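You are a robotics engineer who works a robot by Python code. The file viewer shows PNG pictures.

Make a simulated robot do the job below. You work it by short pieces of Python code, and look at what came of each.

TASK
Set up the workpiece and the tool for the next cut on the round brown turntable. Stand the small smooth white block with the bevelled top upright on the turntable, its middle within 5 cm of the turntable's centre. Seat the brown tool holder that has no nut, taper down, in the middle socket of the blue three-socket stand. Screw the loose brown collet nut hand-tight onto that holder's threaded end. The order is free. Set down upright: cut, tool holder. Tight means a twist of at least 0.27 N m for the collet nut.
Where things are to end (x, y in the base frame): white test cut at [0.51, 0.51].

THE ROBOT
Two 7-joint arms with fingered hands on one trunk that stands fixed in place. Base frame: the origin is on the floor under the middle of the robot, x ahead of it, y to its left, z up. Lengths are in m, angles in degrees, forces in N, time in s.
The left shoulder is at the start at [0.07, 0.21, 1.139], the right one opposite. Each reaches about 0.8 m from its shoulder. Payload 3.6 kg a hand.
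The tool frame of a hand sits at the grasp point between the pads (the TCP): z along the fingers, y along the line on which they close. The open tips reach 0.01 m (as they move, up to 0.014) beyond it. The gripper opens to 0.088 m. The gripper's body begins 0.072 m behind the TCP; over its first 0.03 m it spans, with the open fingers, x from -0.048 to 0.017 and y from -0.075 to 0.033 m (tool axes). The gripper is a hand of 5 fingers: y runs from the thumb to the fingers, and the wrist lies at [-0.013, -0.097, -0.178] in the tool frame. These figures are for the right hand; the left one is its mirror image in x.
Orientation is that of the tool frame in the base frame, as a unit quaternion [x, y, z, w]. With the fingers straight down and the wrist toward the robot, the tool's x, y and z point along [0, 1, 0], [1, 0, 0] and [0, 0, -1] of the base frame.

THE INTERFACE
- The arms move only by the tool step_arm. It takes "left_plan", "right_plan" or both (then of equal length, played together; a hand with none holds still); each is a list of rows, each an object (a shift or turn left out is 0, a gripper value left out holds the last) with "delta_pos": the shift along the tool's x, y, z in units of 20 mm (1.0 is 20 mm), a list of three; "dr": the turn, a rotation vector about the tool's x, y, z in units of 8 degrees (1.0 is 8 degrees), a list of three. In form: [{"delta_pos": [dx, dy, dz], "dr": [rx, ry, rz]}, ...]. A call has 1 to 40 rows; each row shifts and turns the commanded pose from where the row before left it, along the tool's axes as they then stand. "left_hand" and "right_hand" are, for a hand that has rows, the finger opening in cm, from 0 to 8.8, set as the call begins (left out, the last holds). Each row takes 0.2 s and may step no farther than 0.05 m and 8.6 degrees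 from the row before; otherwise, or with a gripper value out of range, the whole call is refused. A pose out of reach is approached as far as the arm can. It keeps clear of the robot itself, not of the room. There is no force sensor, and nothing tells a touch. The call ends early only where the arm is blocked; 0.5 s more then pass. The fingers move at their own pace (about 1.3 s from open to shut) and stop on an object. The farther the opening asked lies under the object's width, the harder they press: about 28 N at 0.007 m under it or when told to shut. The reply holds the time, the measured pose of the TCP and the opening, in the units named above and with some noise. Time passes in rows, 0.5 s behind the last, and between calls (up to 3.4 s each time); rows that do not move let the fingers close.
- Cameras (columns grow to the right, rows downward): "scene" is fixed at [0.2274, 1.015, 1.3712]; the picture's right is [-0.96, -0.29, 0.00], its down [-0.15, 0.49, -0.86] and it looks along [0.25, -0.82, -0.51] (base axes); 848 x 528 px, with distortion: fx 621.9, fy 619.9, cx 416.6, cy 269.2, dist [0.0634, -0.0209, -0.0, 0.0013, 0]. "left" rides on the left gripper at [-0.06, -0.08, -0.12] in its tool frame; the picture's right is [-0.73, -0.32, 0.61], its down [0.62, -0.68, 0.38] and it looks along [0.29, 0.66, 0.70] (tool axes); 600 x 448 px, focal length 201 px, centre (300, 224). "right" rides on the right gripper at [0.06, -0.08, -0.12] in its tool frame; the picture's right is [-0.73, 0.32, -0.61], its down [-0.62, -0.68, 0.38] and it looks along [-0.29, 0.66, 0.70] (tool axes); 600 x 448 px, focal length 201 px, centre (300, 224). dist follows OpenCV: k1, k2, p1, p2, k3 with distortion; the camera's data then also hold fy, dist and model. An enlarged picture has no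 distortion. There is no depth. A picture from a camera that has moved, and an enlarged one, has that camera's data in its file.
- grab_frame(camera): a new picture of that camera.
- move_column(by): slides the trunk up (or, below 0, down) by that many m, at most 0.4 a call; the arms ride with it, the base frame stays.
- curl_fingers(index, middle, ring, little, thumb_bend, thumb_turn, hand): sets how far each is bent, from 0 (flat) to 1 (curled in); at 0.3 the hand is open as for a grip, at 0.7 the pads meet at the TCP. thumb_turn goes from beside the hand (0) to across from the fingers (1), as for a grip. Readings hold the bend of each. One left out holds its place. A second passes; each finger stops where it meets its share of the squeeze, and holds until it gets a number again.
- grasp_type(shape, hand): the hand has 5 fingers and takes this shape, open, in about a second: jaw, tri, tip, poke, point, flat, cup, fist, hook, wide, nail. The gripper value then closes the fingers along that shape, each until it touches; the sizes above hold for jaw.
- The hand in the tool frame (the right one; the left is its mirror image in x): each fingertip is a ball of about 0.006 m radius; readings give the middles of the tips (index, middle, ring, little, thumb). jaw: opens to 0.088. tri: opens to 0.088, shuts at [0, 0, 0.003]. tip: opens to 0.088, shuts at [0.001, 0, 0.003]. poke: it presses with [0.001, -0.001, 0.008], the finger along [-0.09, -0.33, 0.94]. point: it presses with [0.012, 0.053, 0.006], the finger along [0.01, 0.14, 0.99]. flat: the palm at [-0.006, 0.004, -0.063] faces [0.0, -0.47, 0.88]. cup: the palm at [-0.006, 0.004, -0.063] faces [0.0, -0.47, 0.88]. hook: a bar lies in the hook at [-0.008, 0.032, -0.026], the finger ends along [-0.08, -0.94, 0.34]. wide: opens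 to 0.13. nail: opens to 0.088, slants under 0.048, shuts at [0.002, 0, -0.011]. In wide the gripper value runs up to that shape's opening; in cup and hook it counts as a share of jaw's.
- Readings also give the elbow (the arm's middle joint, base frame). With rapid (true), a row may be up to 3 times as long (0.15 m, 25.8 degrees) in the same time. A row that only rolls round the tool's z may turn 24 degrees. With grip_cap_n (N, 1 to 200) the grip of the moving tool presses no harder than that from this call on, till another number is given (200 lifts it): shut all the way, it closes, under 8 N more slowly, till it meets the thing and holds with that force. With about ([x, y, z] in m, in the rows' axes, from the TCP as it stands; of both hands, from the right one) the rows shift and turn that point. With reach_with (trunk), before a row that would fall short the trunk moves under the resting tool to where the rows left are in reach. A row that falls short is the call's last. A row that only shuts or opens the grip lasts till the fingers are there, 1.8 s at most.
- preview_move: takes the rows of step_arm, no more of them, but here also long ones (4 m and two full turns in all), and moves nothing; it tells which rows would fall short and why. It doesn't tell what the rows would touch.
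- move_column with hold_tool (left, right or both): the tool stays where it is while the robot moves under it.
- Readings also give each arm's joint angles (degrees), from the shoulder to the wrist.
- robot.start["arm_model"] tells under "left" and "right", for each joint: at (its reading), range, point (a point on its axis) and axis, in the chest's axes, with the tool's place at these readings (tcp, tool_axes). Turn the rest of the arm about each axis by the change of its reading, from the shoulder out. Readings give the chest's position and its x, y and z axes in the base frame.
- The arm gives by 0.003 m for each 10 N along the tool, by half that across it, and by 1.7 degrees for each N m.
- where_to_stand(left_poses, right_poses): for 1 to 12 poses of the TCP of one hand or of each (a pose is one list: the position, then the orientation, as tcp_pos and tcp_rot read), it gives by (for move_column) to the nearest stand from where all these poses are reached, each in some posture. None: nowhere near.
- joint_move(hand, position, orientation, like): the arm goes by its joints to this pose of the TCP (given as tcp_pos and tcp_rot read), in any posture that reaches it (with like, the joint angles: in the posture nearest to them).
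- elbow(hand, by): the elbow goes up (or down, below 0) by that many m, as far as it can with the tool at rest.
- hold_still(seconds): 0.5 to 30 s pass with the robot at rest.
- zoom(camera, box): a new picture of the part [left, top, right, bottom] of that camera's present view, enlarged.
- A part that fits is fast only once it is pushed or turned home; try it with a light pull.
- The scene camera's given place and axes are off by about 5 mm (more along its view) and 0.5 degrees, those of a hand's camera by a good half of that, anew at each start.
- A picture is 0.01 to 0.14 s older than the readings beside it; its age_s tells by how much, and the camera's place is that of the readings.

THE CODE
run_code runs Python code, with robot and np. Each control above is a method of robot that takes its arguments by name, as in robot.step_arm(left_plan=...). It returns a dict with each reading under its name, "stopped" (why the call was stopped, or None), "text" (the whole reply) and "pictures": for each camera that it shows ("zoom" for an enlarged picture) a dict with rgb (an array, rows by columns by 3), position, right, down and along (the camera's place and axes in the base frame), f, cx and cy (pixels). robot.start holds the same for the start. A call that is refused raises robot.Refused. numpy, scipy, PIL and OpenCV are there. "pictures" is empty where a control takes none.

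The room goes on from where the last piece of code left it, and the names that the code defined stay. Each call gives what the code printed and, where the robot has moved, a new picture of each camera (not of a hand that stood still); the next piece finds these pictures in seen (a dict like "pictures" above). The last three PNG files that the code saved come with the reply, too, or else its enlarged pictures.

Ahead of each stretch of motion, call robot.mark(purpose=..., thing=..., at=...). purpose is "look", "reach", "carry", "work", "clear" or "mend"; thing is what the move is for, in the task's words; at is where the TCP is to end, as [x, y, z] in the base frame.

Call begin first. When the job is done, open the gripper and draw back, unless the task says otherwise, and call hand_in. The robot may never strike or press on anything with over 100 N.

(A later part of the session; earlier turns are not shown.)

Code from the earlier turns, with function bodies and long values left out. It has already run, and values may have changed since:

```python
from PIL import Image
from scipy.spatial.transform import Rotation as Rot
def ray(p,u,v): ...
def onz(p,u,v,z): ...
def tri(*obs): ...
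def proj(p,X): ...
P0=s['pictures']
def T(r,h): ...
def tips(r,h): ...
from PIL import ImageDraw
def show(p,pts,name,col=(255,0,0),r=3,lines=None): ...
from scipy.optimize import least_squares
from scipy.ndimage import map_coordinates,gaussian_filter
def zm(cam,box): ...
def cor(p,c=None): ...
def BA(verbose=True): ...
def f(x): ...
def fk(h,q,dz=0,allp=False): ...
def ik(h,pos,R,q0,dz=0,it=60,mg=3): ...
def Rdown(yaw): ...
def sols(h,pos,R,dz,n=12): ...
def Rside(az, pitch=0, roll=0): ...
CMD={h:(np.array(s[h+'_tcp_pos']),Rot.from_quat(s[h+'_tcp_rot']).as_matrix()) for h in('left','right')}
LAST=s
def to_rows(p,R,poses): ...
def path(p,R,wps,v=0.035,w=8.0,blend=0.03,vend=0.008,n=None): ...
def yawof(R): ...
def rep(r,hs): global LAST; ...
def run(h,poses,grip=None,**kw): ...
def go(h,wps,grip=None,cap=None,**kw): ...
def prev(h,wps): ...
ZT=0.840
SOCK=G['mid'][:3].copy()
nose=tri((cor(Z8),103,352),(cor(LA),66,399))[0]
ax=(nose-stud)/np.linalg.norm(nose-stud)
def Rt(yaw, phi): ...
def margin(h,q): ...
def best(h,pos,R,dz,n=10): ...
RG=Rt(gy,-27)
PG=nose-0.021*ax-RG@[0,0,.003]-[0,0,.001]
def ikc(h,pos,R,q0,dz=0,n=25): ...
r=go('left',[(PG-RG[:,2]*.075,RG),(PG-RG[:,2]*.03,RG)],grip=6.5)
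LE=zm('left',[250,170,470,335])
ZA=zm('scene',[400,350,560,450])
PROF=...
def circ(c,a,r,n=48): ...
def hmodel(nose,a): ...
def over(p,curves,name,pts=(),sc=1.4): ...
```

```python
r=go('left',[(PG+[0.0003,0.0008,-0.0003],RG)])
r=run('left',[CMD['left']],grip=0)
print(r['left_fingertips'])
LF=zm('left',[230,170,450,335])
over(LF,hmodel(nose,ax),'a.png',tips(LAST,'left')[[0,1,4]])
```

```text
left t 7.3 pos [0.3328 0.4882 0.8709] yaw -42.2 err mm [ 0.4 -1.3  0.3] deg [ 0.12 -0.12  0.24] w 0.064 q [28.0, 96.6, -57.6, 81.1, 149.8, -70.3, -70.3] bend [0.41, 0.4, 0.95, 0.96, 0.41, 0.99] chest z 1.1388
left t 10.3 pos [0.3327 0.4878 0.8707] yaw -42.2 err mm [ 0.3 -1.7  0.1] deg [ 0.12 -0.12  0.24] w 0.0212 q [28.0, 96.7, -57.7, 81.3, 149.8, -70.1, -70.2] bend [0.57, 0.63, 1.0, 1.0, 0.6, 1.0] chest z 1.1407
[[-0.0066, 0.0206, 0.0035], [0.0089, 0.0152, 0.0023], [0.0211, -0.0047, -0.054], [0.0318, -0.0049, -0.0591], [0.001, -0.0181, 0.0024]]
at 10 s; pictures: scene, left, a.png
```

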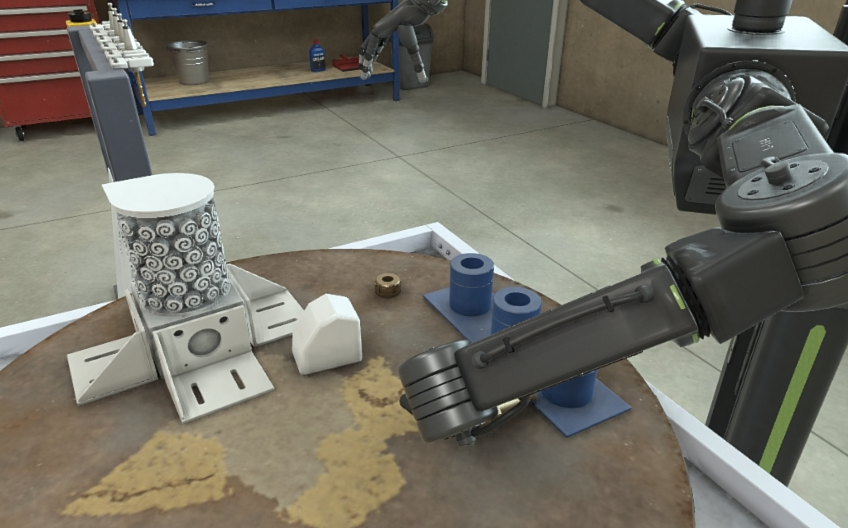

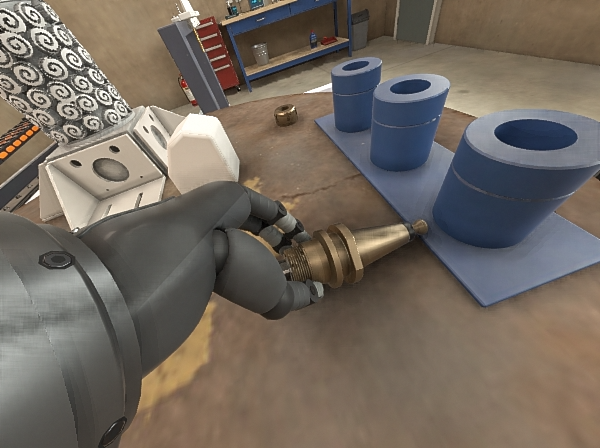

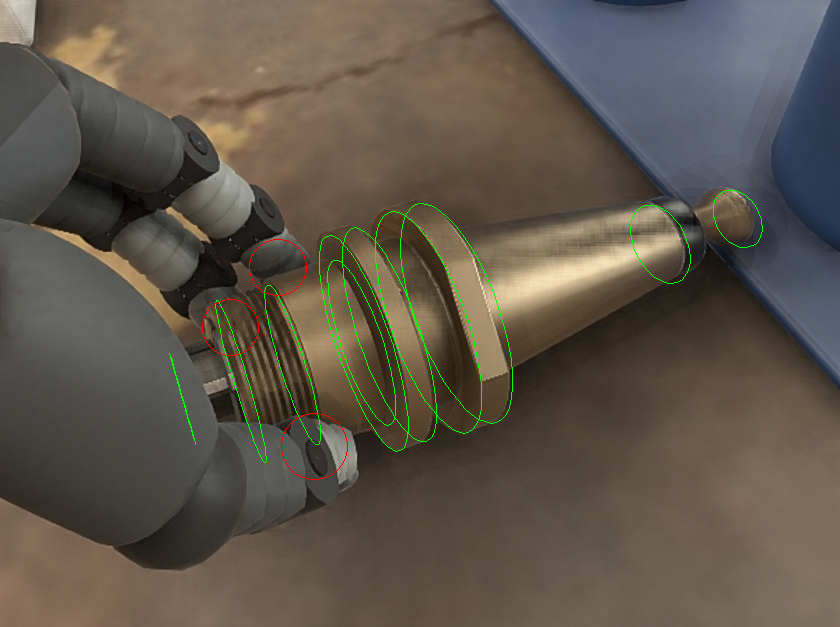

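```python
side=np.cross(ax,[0,0,1]);side/=np.linalg.norm(side);upv=np.cross(side,ax)
for X in tips(LAST,'left')[[0,1,4]]:
    d=X-nose;print('from nose %.4f side %.4f up %.4f rad %.4f'%(-d@ax,d@side,d@upv,np.hypot(d@side,d@upv)))
LG=zm('left',[255,205,355,305])
```

```text
from nose 0.0270 side 0.0217 up 0.0024 rad 0.0218
from nose 0.0139 side 0.0162 up -0.0059 rad 0.0172
from nose 0.0204 side -0.0171 up -0.0012 rad 0.0171
at 10 s; pictures: 054_zoom.png
```

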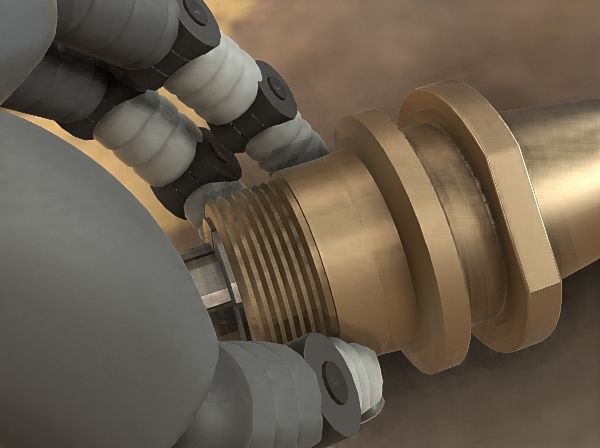

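```python
robot.mark(purpose='carry',thing='brown tool holder',at=[float(SOCK[0]),float(SOCK[1]),0.953])
p,R=T(LAST,'left');NT=R.inv().apply(nose-p);AT=R.inv().apply(ax);print(NT,AT)
r=robot.move_column(by=0.08)
for h in CMD: CMD[h]=(CMD[h][0]+[0,0,.08],CMD[h][1])
rep(r,['left','right']);print(r['left_fingertips'])
LH=zm('left',[230,170,450,335])
p,R=T(LAST,'left')
over(LH,hmodel(p+R.apply(NT),R.apply(AT)),'a.png',tips(LAST,'left')[[0,1,4]])
```

```text
[ 0.0165 -0.0009 -0.0108] [ 0.8005  0.0042 -0.5994]
left t 12.1 pos [0.3313 0.488  0.9528] yaw -42.2 err mm [-1.1 -1.5  2.2] deg [ 0.12 -0.12  0.24] w 0.0 q [25.6, 96.9, -55.7, 81.1, 150.3, -70.2, -70.6] bend [0.67, 0.71, 0.95, 0.97, 0.7, 1.0] chest z 1.2194
right t 12.1 pos [0.5702 0.0168 1.2074] yaw -0.0 err mm [ 2.  -0.6 -1.2] deg [-0.16  0.16  0.  ] w 0.0877 q [118.1, 14.5, -97.2, 84.5, -97.8, 79.7, -108.7] bend [0.3, 0.3, 0.3, 0.3, 0.3, 0.97] chest z 1.2194
[[-0.0072, 0.0092, 0.0032], [0.0081, 0.0026, 0.0029], [0.0208, -0.0056, -0.0455], [0.0298, -0.0071, -0.0519], [-0.0005, -0.005, 0.0026]]
at 13 s; pictures: scene, right, left, a.png
```

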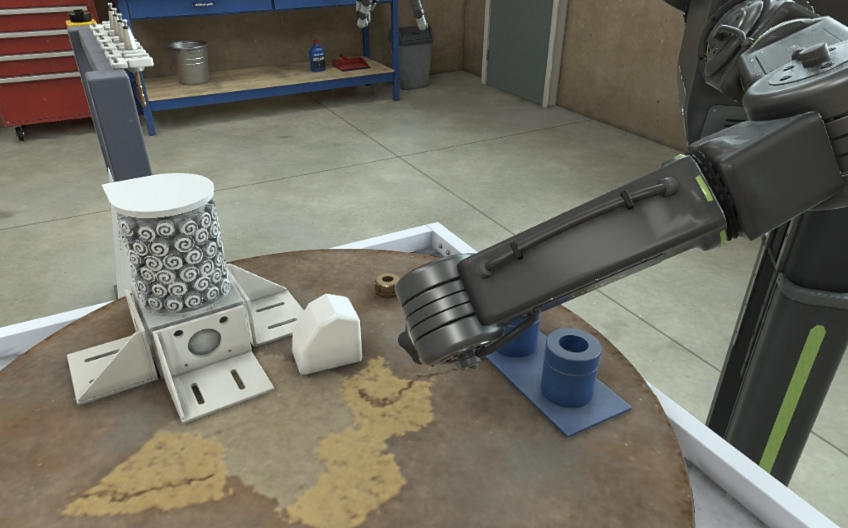

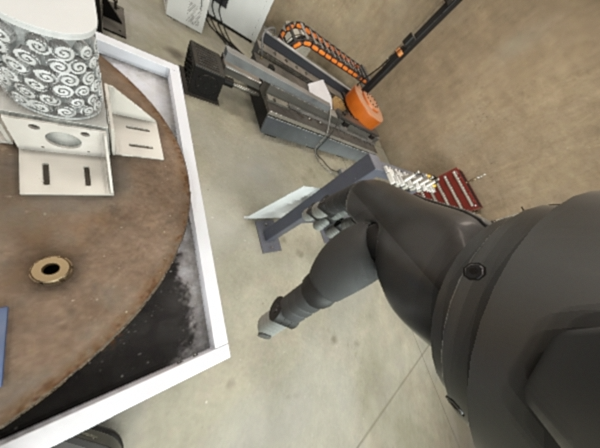

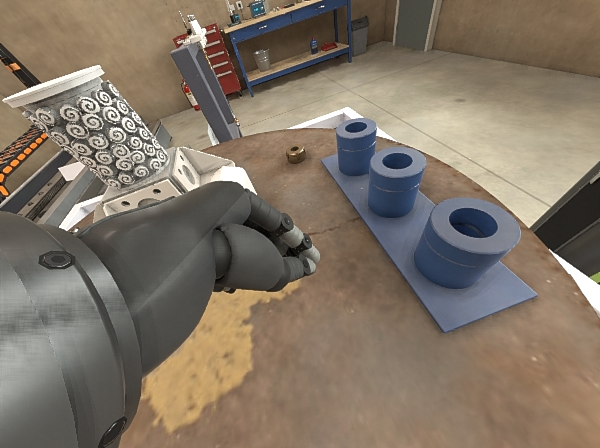

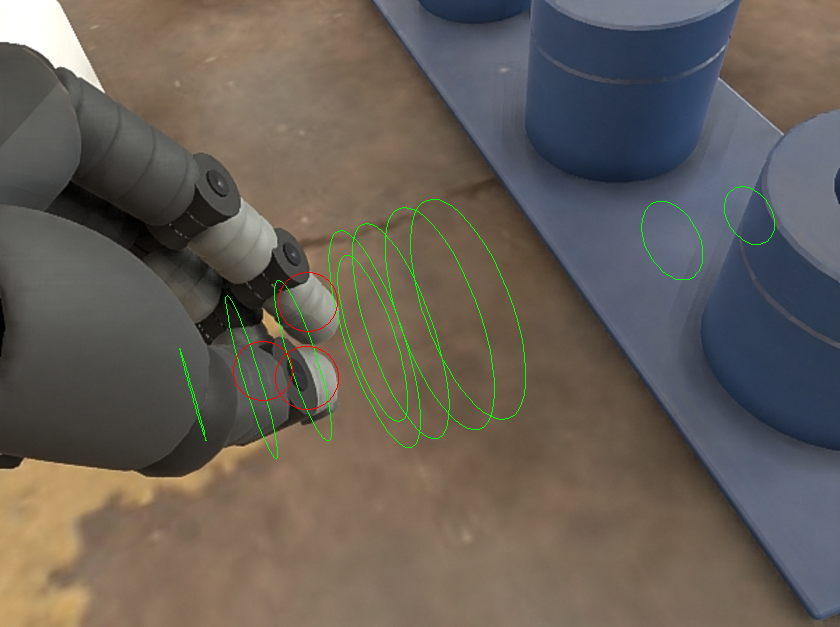

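```python
a=zm('left',[180,240,320,345]);b=zm('scene',[360,280,560,405]);c=zm('right',[0,150,200,400])
```

```text
at 15 s; pictures: 058_zoom.png, 059_zoom.png, 060_zoom.png
```

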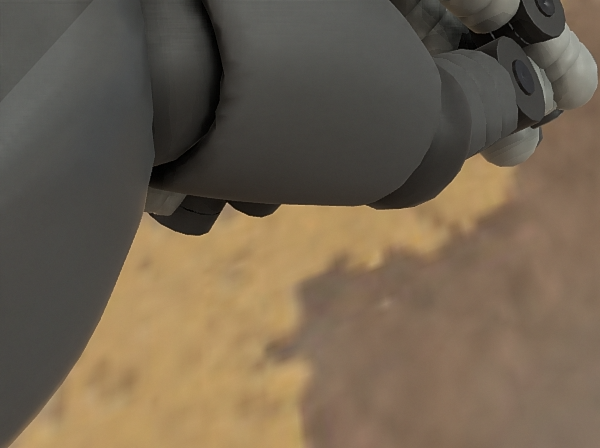

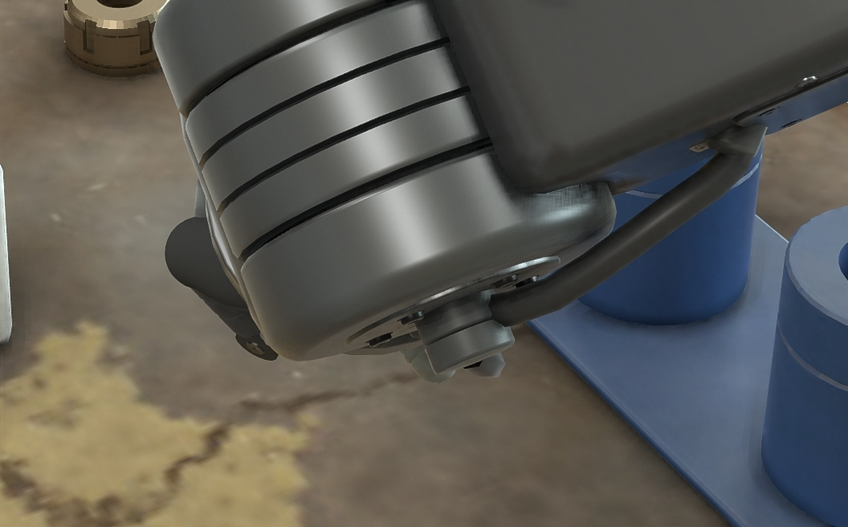

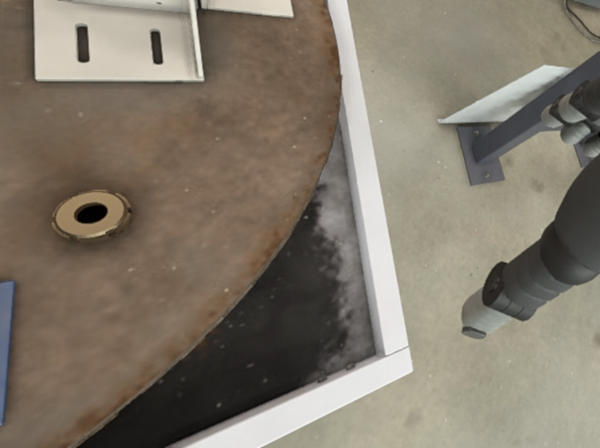

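```python
for c in('scene','left','right'):
    g=robot.grab_frame(camera=c)['pictures'][c];g['cam']=c;globals()['F_'+c]=g
    im=Image.fromarray(g['rgb']);im.resize((im.width*2,im.height*2),Image.BICUBIC).save(c+'.png')
```

```text
at 20 s; pictures: scene.png, left.png, right.png
```

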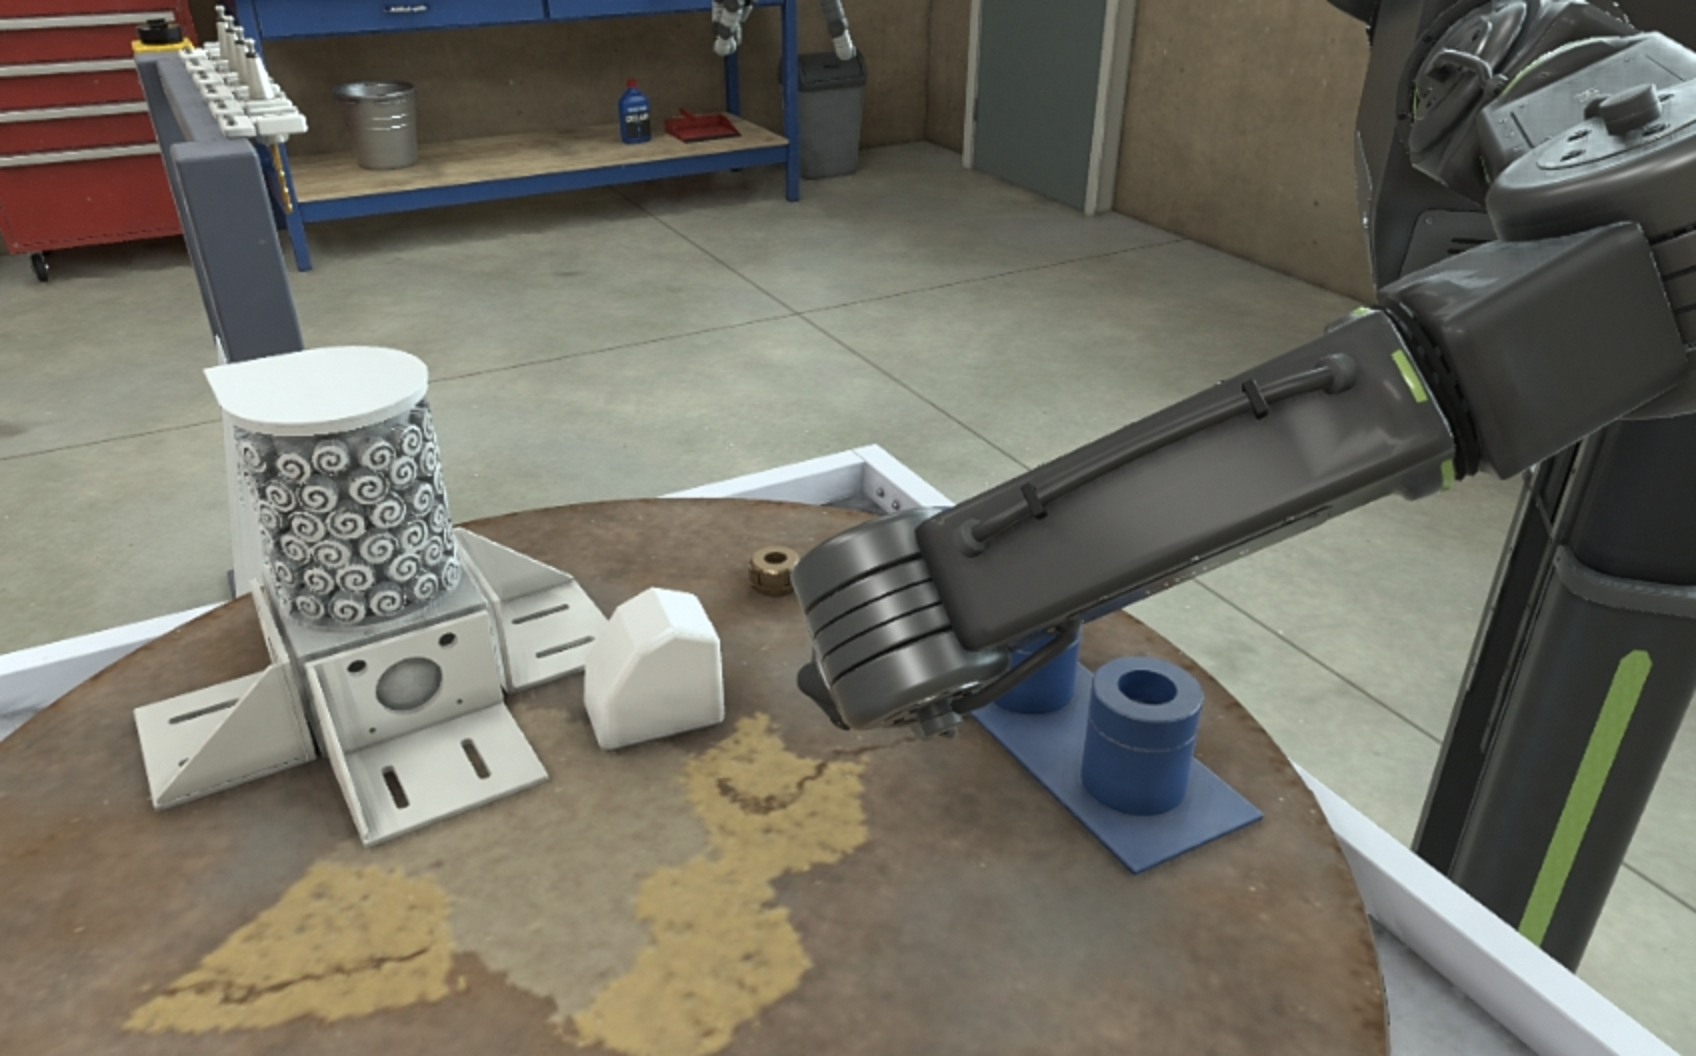

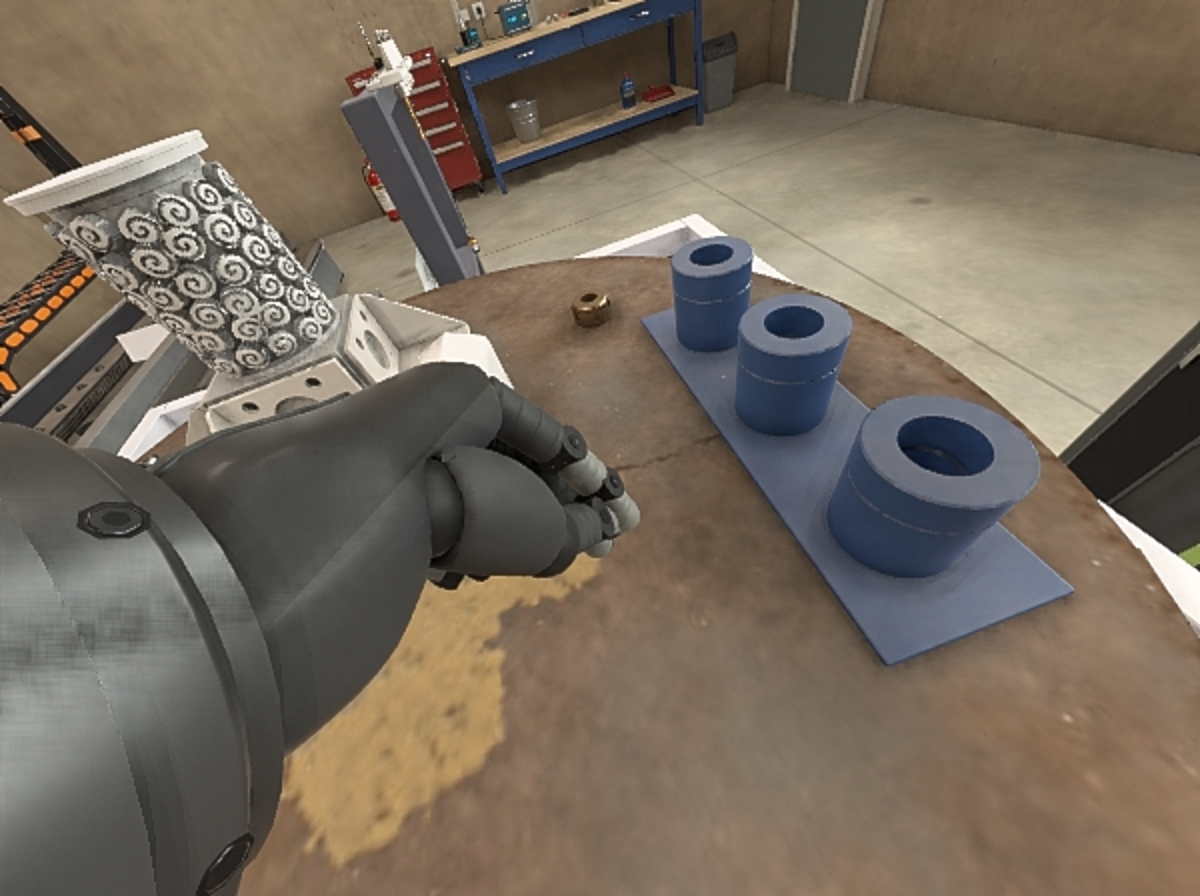

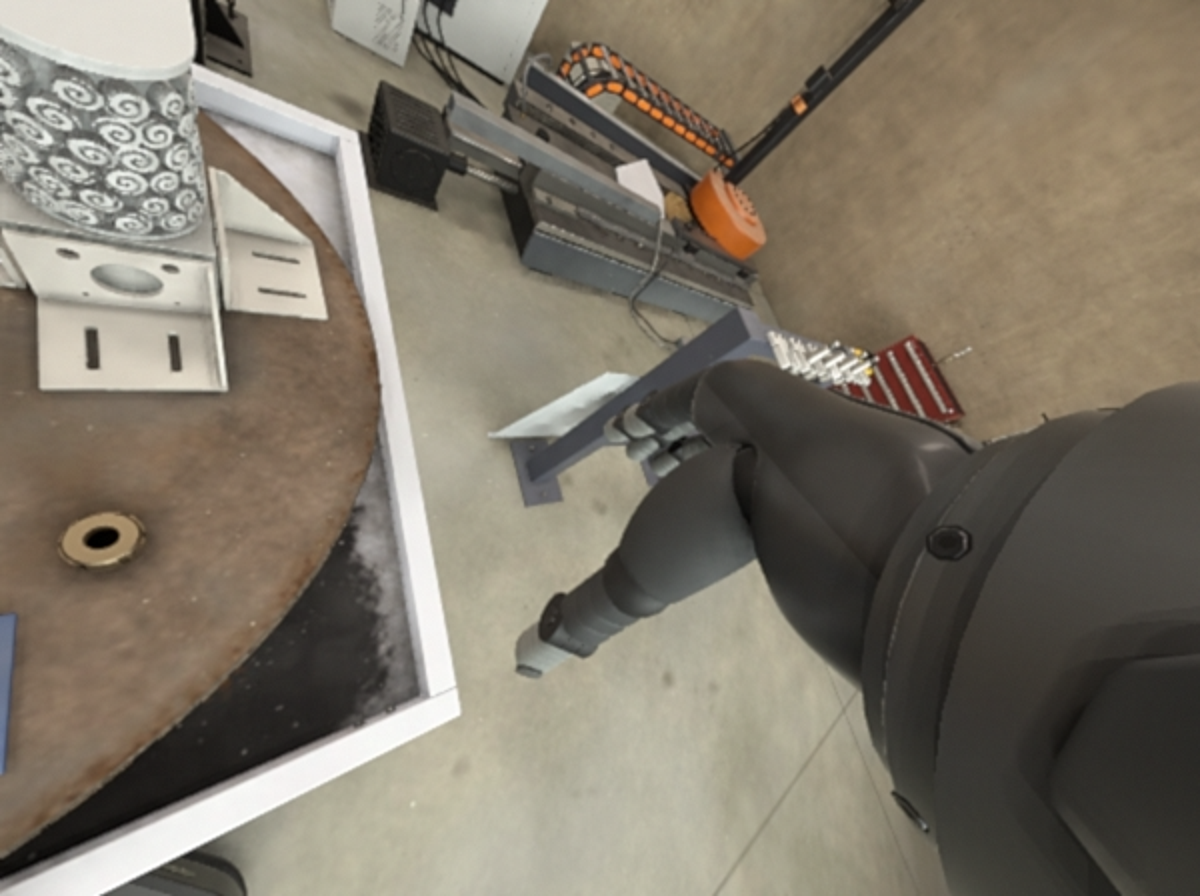

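```python
for c in('scene','left','right'):
    g=robot.grab_frame(camera=c)['pictures'][c]
    d=np.abs(gaussian_filter(g['rgb'].astype(float).mean(2)-globals()['F_'+c]['rgb'].astype(float).mean(2),1.5))
    print(c,d.max(),np.unravel_index(d.argmax(),d.shape))
d=np.abs(gaussian_filter(F_scene['rgb'].astype(float)-P0['scene']['rgb'].astype(float),(1,1,0))).max(2)
Image.fromarray(np.clip(d*5,0,255).astype(np.uint8)).save('d.png')
print([onz(cor(F_scene),u,527,ZT) for u in(0,424,690)],[onz(cor(F_left),u,447,ZT) for u in(130,300,599)])
```

```text
scene 9.76427155241808 (np.int64(0), np.int64(367))
left 33.776761908507744 (np.int64(0), np.int64(256))
right 22.03441834512708 (np.int64(210), np.int64(473))
[array([0.743 , 0.7326, 0.84  ]), array([0.3413, 0.6196, 0.84  ]), array([0.0919, 0.5427, 0.84  ])] [array([0.448 , 0.6809, 0.84  ]), array([0.3042, 0.5968, 0.84  ]), array([0.1227, 0.4906, 0.84  ])]
at 23 s; pictures: d.png
```

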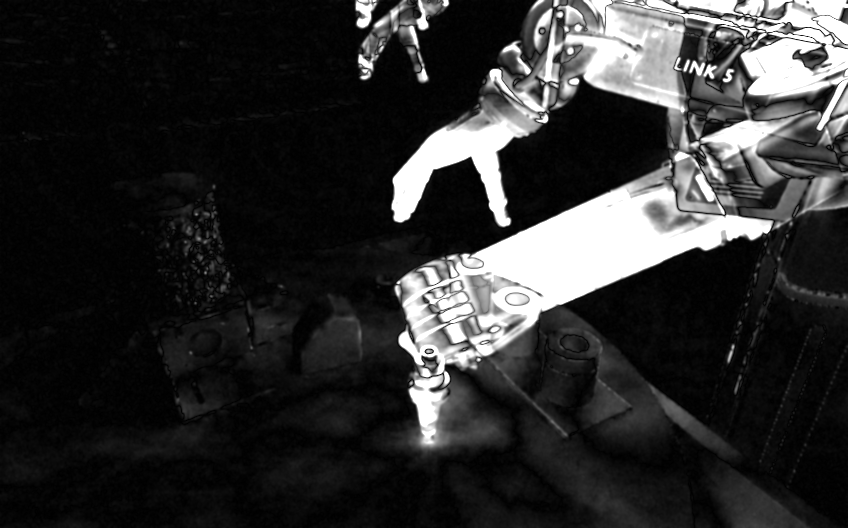

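```python
tgt=np.array([0.34,0.55,1.09])
prev('left',[(tgt,Rdown(25))])
robot.mark(purpose='look',thing='brown tool holder (slipped out)',at=[float(a) for a in tgt])
r=go('left',[(tgt,Rdown(25))],grip=7.5)
```

```text
every row is in reach
left fingertips at the last pose, as now bent (base frame): [[0.345, 0.543, 1.088], [0.337, 0.556, 1.088], [0.327, 0.565, 1.144], [0.322, 0.574, 1.149], [0.343, 0.549, 1.09]]
left t 28.7 pos [0.3399 0.5482 1.0901] yaw 25.2 err mm [-0.1 -1.8  0.1] deg [-0.16 -0.04  0.16] w 0.0769 q [10.3, 144.3, -52.9, 118.4, 133.2, -9.5, 5.5] bend [0.36, 0.36, 0.95, 0.96, 0.35, 0.98] chest z 1.2198
at 29 s; pictures: scene, left
```

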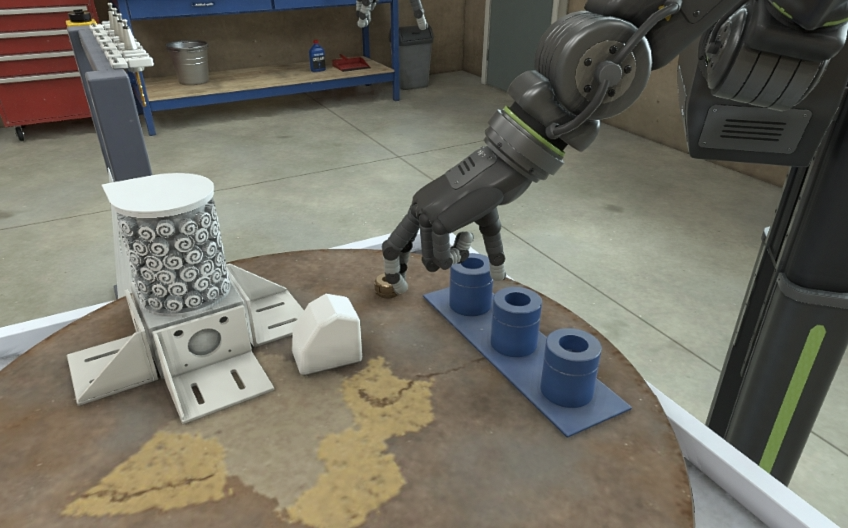

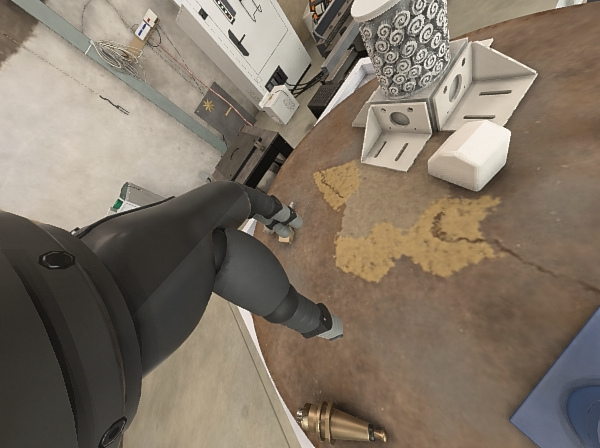

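```python
LI=zm('left',[275,360,395,448])
LJ=zm('left',[275,360,395,448])
print(np.abs(gaussian_filter(LI['rgb'].astype(float).mean(2)-LJ['rgb'].astype(float).mean(2),1.5)).max())
print(onz(cor(seen['left']|{'cam':'left'}),298,416,ZT+.028),onz(cor(seen['left']|{'cam':'left'}),384,436,ZT+.007))
```

```text
11.413128349754867
[0.1761 0.7207 0.868 ] [0.1751 0.5926 0.847 ]
at 29 s; pictures: 070_zoom.png, 071_zoom.png
```

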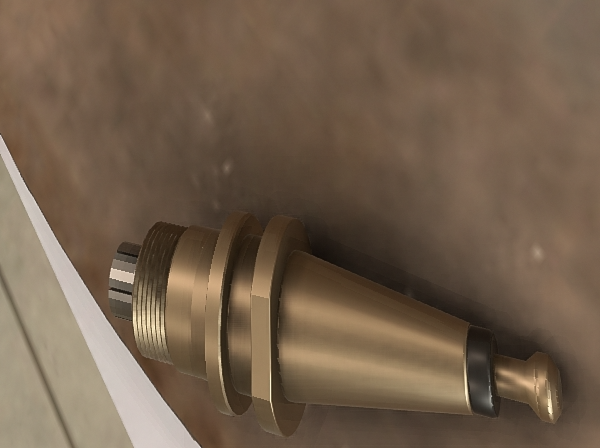

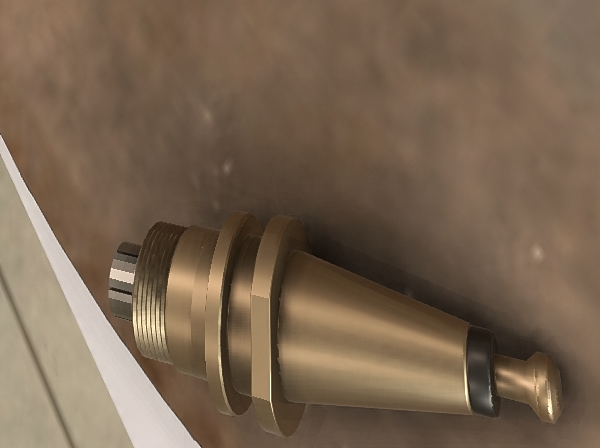

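```python
def axdir(az,el): 
    az,el=np.radians([az,el]);return np.array([np.cos(az)*np.cos(el),np.sin(az)*np.cos(el),np.sin(el)])
def ringres(q,c,a,r,e):
    U=proj(q,circ(c,a,r,240));return [np.linalg.norm(U-np.array(x),axis=1).min() for x in e]
def segd(U,x):
    A_=U[:-1];D=U[1:]-A_;t=np.clip(((x-A_)*D).sum(1)/(D*D).sum(1),0,1);d=x-(A_+t[:,None]*D);n=np.linalg.norm(d,axis=1);i=n.argmin()
    return n[i]*np.sign(np.cross(D[i],d[i]))
def fith(obs,x0,table=True,mode='azel'):
    def f(x):
        a=axdir(*x[3:]) if mode=='azel' else np.r_[x[3:],1]/np.linalg.norm(np.r_[x[3:],1])
        r=[]
        for p,h,rad,e in obs:
            q=cor(p);U=proj(q,circ(x[:3]-(0.130-h)*a,a,rad,90));r+=[segd(U,np.array(u,float))/1.5 for u in e]
        if table:
            for h,rad in[(0.003,.0066),(0.0734,.023)]: r.append((x[2]-(0.130-h)*a[2]-rad*np.sqrt(1-a[2]**2)-ZT)/0.0015)
        return np.array(r)
    o=least_squares(f,x0,x_scale=[.001]*3+([1,1] if mode=='azel' else [.02,.02]),loss='soft_l1');print(o.x,'res',o.fun.round(1))
    x=o.x;return x[:3],(axdir(*x[3:]) if mode=='azel' else np.r_[x[3:],1]/np.linalg.norm(np.r_[x[3:],1]))
obs=[(LI,.130,.0089,[(121,242),(108,285),(117,317)]),(LI,.0232,.0088,[(471,324),(464,370),(471,414)]),(LI,.003,.0066,[(543,352),(551,423)]),
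(LI,.0796,.023,[(252,296),(251,398),(259,245)]),(LI,.0734,.023,[(269,297),(270,401),(285,436),(291,214)]),(LI,.088,.022,[(218,310),(228,415),(247,212)]),(LI,.0935,.022,[(205,310),(213,245),(209,385)])]
nose,ax=fith(obs,[.176,.72,.874,90,13])
over(LI,hmodel(nose,ax),'a.png',sc=2)
```

```text
[ 0.18    0.716   0.8717 87.9056 11.4433] res [ 0.1  0.3 -0.2 -0.6 -0.1 -0.7 -1.9 -0.5  2.3  0.6  1.  -0.5 -0.8 -0.3
 -3.6 -1.4 -3.1 -1.3  2.1  0.6  2.5  0.  -1.4]
at 29 s; pictures: a.png
```

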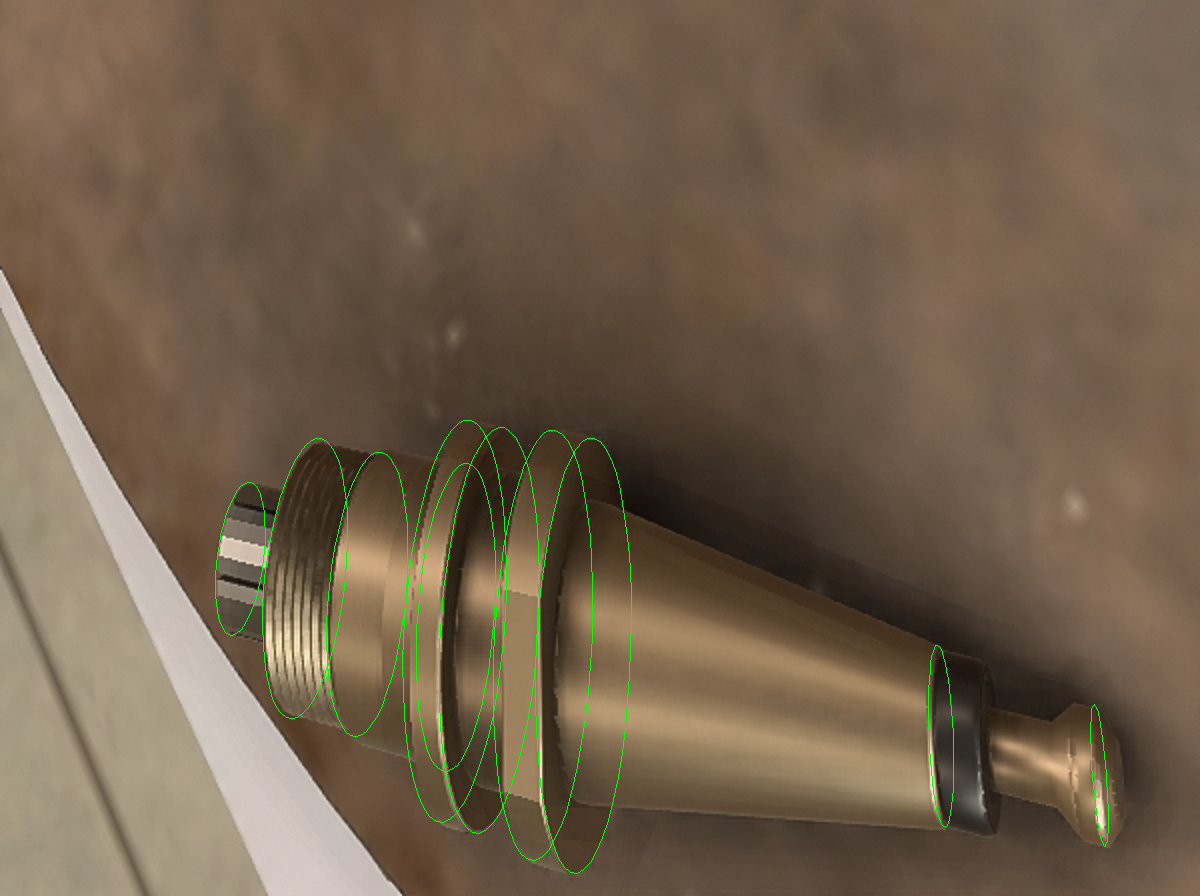

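```python
print('rim corner',tri((cor(P0['right']),245,360),(cor(P0['scene']),438,222)))
SL=seen['left']|{'cam':'left'} if 'left' in seen else None
print([onz(cor(SL),u,v,0.85).round(3) for u,v in[(240,308),(270,380),(314,446),(300,446)]])
gy=np.degrees(np.arctan2(ax[1],ax[0]))-90
TH=26
RG=Rt(gy,-TH);PG=nose-0.046*ax-RG@[0,0,.003]-[0,0,.0015];print(PG,gy)
PHI=90-np.degrees(np.arcsin(ax[2]))-TH;print(PHI)
prev('left',[(PG-RG[:,2]*.09,RG),(PG,RG),(PG+[0,0,.08],RG),(np.r_[SOCK[:2],1.03],Rt(-118,PHI)),(np.r_[SOCK[:2],.93],Rt(-118,PHI))])
q=np.array(LAST['left_joint angles'])
for p_,R_ in path(*CMD['left'],[(PG-RG[:,2]*.09,RG),(PG,RG),(PG+[0,0,.08],RG),(np.r_[SOCK[:2],1.03],Rt(-118,PHI)),(np.r_[SOCK[:2],.93],Rt(-118,PHI))],blend=0)[::2]:
    q,ok=ikc('left',p_,R_,q,.08,8);print(p_,ok,q.round(),fk('left',q,.08,True)[2][3].round(2))
```

```text
rim corner (array([ 0.5278, -0.1345,  0.7955]), [0.0006, 0.0006])
[array([0.347, 0.933, 0.85 ]), array([0.21 , 0.806, 0.85 ]), array([0.141, 0.703, 0.85 ]), array([0.135, 0.729, 0.85 ])]
[0.1784 0.6722 0.8638] -2.094443857329992
52.55669413293245
left hand would fall short: row 1, 2 (row 1: joint 5, 6 at its end (1 is at the shoulder); short by 0.019 m and 3.0 degrees; another posture of the arm reaches the last pose; with reach_with the robot looks for a place from which the rows are in reach)
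left fingertips at the last pose, as now bent (base frame): [[0.281, 0.264, 0.922], [0.288, 0.26, 0.933], [0.283, 0.318, 0.975], [0.285, 0.318, 0.986], [0.325, 0.339, 0.928]]
[0.3293 0.5608 1.0803] True [ 25. 135. -57. 115. 115. -20.  14.] [0.   0.44 1.41]
[0.2898 0.6007 1.0444] True [ 67. 124. -81. 103. 114. -42.  -9.] [-0.07  0.48  1.28]
[0.2487 0.6421 1.0072] True [ 80. 121. -95.  85. 130. -54. -37.] [-0.06  0.49  1.24]
[0.2077 0.6836 0.9699] True [  91.  112. -110.   57.  143.  -72.  -60.] [-0.02  0.5   1.21]
[0.1795 0.7019 0.9247] False [ 104.  102. -143.   35.  164.  -81.  -78.] [0.03 0.51 1.18]
[0.1784 0.6722 0.8652] False [ 134.  113. -147.   37.  136.  -81.  -74.] [0.01 0.5  1.13]
[0.1784 0.6722 0.9344] True [ 104.  111. -125.   48.  146.  -80.  -69.] [-0.01  0.5   1.18]
[0.1913 0.6339 0.9528] True [  96.  118. -115.   66.  146.  -75.  -75.] [-0.05  0.49  1.19]
[0.2062 0.5896 0.9631] True [  95.  124. -112.   80.  146.  -72.  -85.] [-0.08  0.48  1.19]
[0.2211 0.5452 0.9735] True [  94.  127. -111.   91.  148.  -70.  -96.] [-0.09  0.47  1.2 ]
[0.2359 0.5009 0.9839] True [  95.  129. -111.  100.  147.  -69. -107.] [-0.1   0.46  1.19]
[0.2508 0.4565 0.9942] True [  94.  130. -110.  109.  147.  -67. -118.] [-0.1   0.46  1.2 ]
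[0.2657 0.4122 1.0046] True [  95.  129. -110.  116.  146.  -65. -127.] [-0.1   0.47  1.19]
[0.2806 0.3678 1.0149] True [  94.  126. -109.  123.  145.  -62. -137.] [-0.09  0.47  1.2 ]
[0.2955 0.3235 1.0253] True [  97.  122. -110.  129.  140.  -60. -143.] [-0.07  0.48  1.19]
[0.3022 0.3034 0.9922] True [ 100.  119. -120.  129.  136.  -56. -151.] [-0.05  0.49  1.18]
[0.3022 0.3034 0.9422] True [ 106.  117. -133.  124.  134.  -52. -158.] [-0.04  0.49  1.17]
at 29 s; pictures: scene
```

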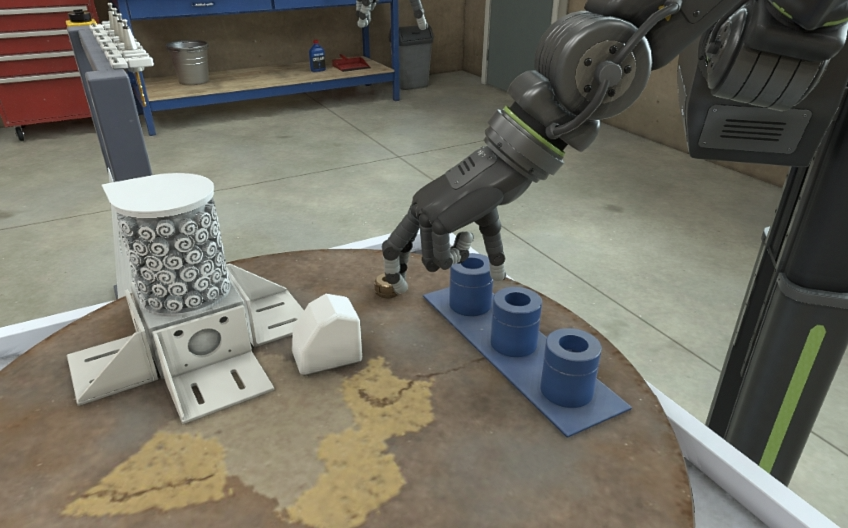

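```python
def grasp_pose(th,rho):
    R=Rot.from_rotvec(ax*np.radians(rho)).as_matrix()@Rt(gy,-th)
    return nose-0.046*ax-R@[0,0,.003]-[0,0,.0015],R
for dz in(0,.04,.08):
  for th in(18,22,26):
    out=[]
    for rho in(-12,0,12):
        p_,R_=grasp_pose(th,rho);q=np.array([91,112,-110,57,143,-72,-60.])
        q1,ok1=ikc('left',p_+[0,0,.05],R_,q,dz,15);q2,ok2=ikc('left',p_,R_,q1,dz,15)
        out.append((rho,round(margin('left',q1)) if ok1 else None,round(margin('left',q2)) if ok2 else None,q2.round().astype(int).tolist()))
    print(dz,th,out)
print(grasp_pose(22,12)[1])
```

```text
0 18 [(-12, 5, 6, [105, 120, -119, 57, 146, -75, -78]), (0, 9, 11, [94, 117, -114, 62, 142, -70, -67]), (12, 11, 14, [79, 113, -107, 64, 139, -67, -58])]
0 22 [(-12, 0, 1, [108, 117, -123, 50, 148, -80, -78]), (0, 4, 7, [95, 114, -117, 56, 145, -74, -68]), (12, 7, 10, [81, 110, -110, 59, 143, -71, -59])]
0 26 [(-12, None, None, [99, 111, -129, 47, 164, -81, -82]), (0, 0, 1, [99, 111, -122, 49, 148, -80, -69]), (12, 3, 6, [82, 108, -113, 53, 147, -75, -60])]
0.04 18 [(-12, 6, 6, [117, 120, -128, 51, 143, -75, -81]), (0, 11, 13, [103, 116, -125, 57, 142, -68, -71]), (12, 14, 16, [90, 111, -120, 60, 139, -65, -61])]
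0.04 22 [(-12, 1, 0, [121, 116, -134, 43, 146, -81, -82]), (0, 6, 7, [110, 114, -130, 51, 142, -74, -71]), (12, 9, 11, [95, 109, -125, 54, 142, -70, -62])]
0.04 26 [(-12, None, None, [114, 110, -145, 40, 164, -81, -86]), (0, 1, 0, [118, 111, -136, 43, 143, -81, -71]), (12, 5, 6, [100, 106, -132, 48, 146, -75, -63])]
0.08 18 [(-12, 6, 2, [133, 121, -136, 42, 134, -79, -84]), (0, 12, 10, [123, 118, -135, 51, 131, -71, -72]), (12, 16, 11, [108, 110, -136, 55, 136, -64, -63])]
0.08 22 [(-12, 0, None, [133, 116, -147, 36, 146, -81, -87]), (0, 7, 3, [131, 116, -139, 43, 129, -78, -72]), (12, 11, 7, [124, 112, -140, 48, 127, -73, -61])]
0.08 26 [(-12, None, None, [132, 116, -147, 37, 147, -81, -84]), (0, 2, None, [135, 113, -147, 37, 135, -81, -74]), (12, 6, None, [97, 100, -147, 46, 164, -68, -72])]
[[-0.0807  0.979  -0.1872]
 [ 0.9284  0.0055 -0.3716]
 [-0.3628 -0.2038 -0.9093]]
at 29 s; pictures: none, as the robot has not moved
```

```python
TH=21;RHO=5
PG,RG=grasp_pose(TH,RHO);print(PG)
wp=[(PG-RG[:,2]*.07+[0.01,-0.02,0.01],RG),(PG-RG[:,2]*.03,RG)]
r=robot.preview_move(left_plan=to_rows(*CMD['left'],wp+[(PG,RG),(PG+[0,0,.06],RG)]));print(r['text'])
if 'every row is in reach' in r['text']:
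    robot.mark(purpose='mend',thing='brown tool holder (slipped out)',at=[float(a) for a in PG])
    r=go('left',wp,grip=7.2)
    LK=zm('left',[240,180,440,330])
    over(LK,hmodel(nose,ax),'a.png',tips(LAST,'left')[[0,1,4]],sc=2)
```

```text
[0.1786 0.672  0.8639]
every row is in reach
left fingertips at the last pose, as now bent (base frame): [[0.221, 0.661, 0.919], [0.221, 0.674, 0.914], [0.176, 0.707, 0.96], [0.176, 0.717, 0.962], [0.134, 0.67, 0.925]]
left t 31.4 pos [0.18   0.6817 0.8888] yaw -1.3 err mm [-1.2 -1.  -3. ] deg [-0.38 -0.27 -0.15] w 0.0708 q [100.5, 107.5, -134.7, 48.3, 152.9, -70.2, -73.7] bend [0.37, 0.37, 0.95, 0.96, 0.38, 0.98] chest z 1.2174
at 31 s; pictures: scene, left, a.png
```

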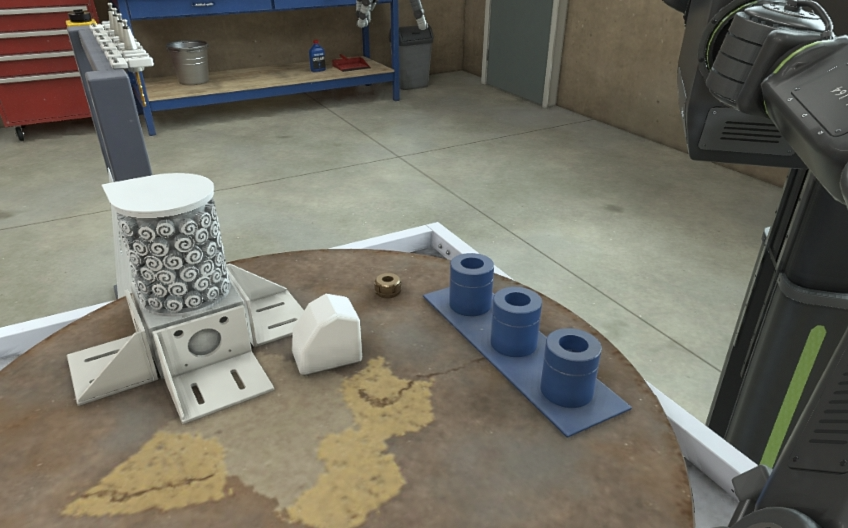

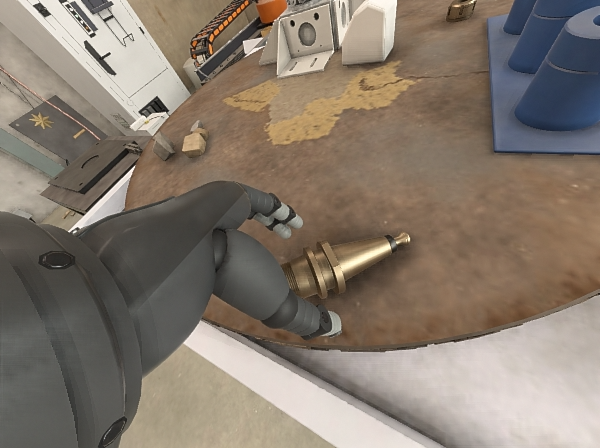

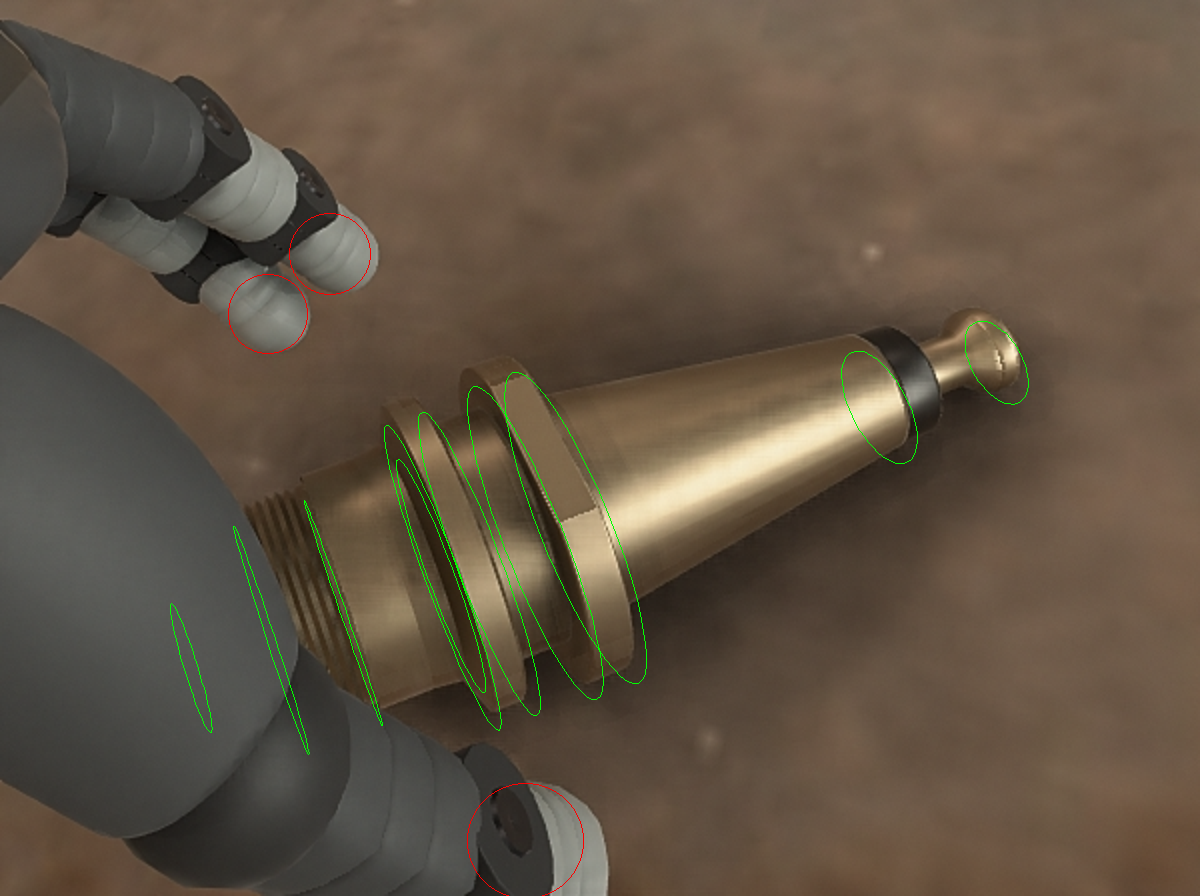

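```python
LL=zm('left',[280,225,380,305]);LM=zm('left',[355,215,425,267]);print(LL['position'],LK['position'])
```

```text
[0.1118 0.6701 1.0285] [0.1118 0.6701 1.0285]
at 31 s; pictures: 078_zoom.png, 079_zoom.png
```

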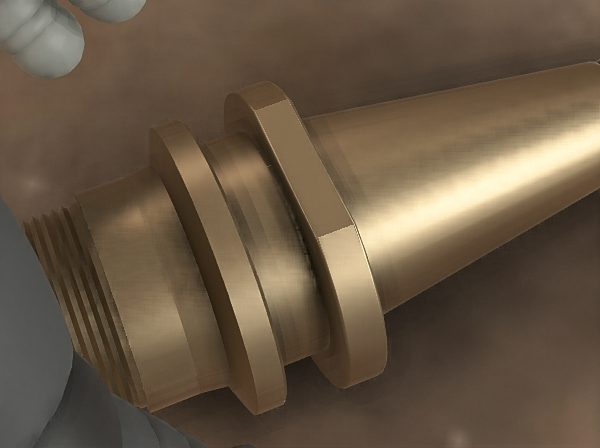

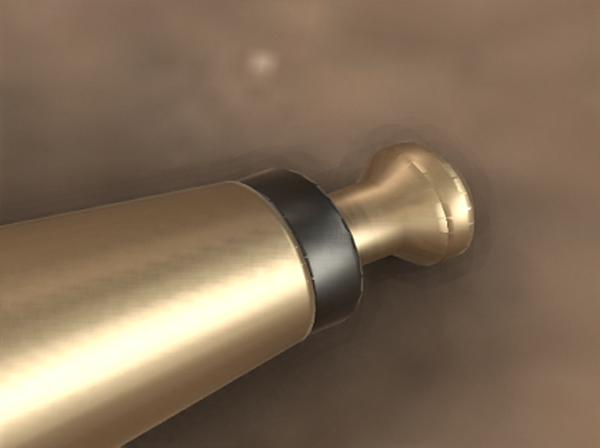

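```python
obs2=[(LL,.0734,.023,[(355,223),(287,97),(265,81),(386,340),(380,373)]),(LL,.0796,.023,[(318,237),(253,109),(230,94),(349,350),(344,388)]),
(LL,.088,.022,[(180,120),(245,250),(283,403)]),(LL,.0935,.022,[(151,128),(213,255),(257,414)]),(LL,.108,.0167,[(76,195),(115,305),(150,411)]),
(LM,.0232,.0088,[(235,182),(293,240),(311,337)]),(LM,.003,.0066,[(418,143),(461,192),(462,253)])]
n2,a2=fith(obs2,[.183,.716,.872,88,11.4])
n3,a3=fith(obs2,[.183,.716,.872,88,11.4],table=False)
over(LK,hmodel(n2,a2),'a.png',tips(LAST,'left')[[0,1,4]],sc=2)
print(tri((cor(LL),355,223),(cor(LI),270,401)),tri((cor(LL),287,97),(cor(LI),269,297)),tri((cor(LL),318,237),(cor(LI),251,398)),tri((cor(LL),253,109),(cor(LI),252,296)))
print(robot.preview_move(left_plan=[{'delta_pos':[0,0,0],'dr':[0,0,0]}])['text']);print(CMD['left'][0]+np.array(LAST['left_fingertips'])@CMD['left'][1].T)
```

```text
[ 0.1822  0.7157  0.873  87.955  11.7099] res [-3.5 -3.   1.2 -3.4  0.9  0.5  0.6  0.6 -0.1  0.8  0.4 -5.7  2.1  1.8
  0.5  1.6  3.3  2.1  2.9  1.   0.   3.7  0.3 -1.1 -0.3  0.5 -0.7]
[ 0.1823  0.7157  0.8728 87.9273 11.6403] res [-3.4 -3.   1.2 -3.4  1.   0.5  0.6  0.6 -0.1  0.9  0.5 -5.6  2.3  1.8
  0.6  1.6  3.1  2.   2.7  1.   0.   3.7  0.2 -1.2 -0.3]
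(array([0.1686, 0.6566, 0.883 ]), [0.001, 0.001]) (array([0.1898, 0.6559, 0.8829]), [0.0011, 0.0011]) (array([0.1685, 0.6618, 0.8845]), [0.0011, 0.0011]) (array([0.1896, 0.6609, 0.8844]), [0.0014, 0.0014])
every row is in reach
left fingertips at the last pose, as now bent (base frame): [[0.223, 0.672, 0.888], [0.223, 0.685, 0.882], [0.179, 0.717, 0.927], [0.178, 0.727, 0.93], [0.139, 0.681, 0.893]]
[[0.2232 0.6745 0.8883]
 [0.2228 0.6873 0.8825]
 [0.1793 0.7194 0.929 ]
 [0.1783 0.7291 0.9301]
 [0.1395 0.6828 0.8934]]
at 31 s; pictures: scene, a.png
```

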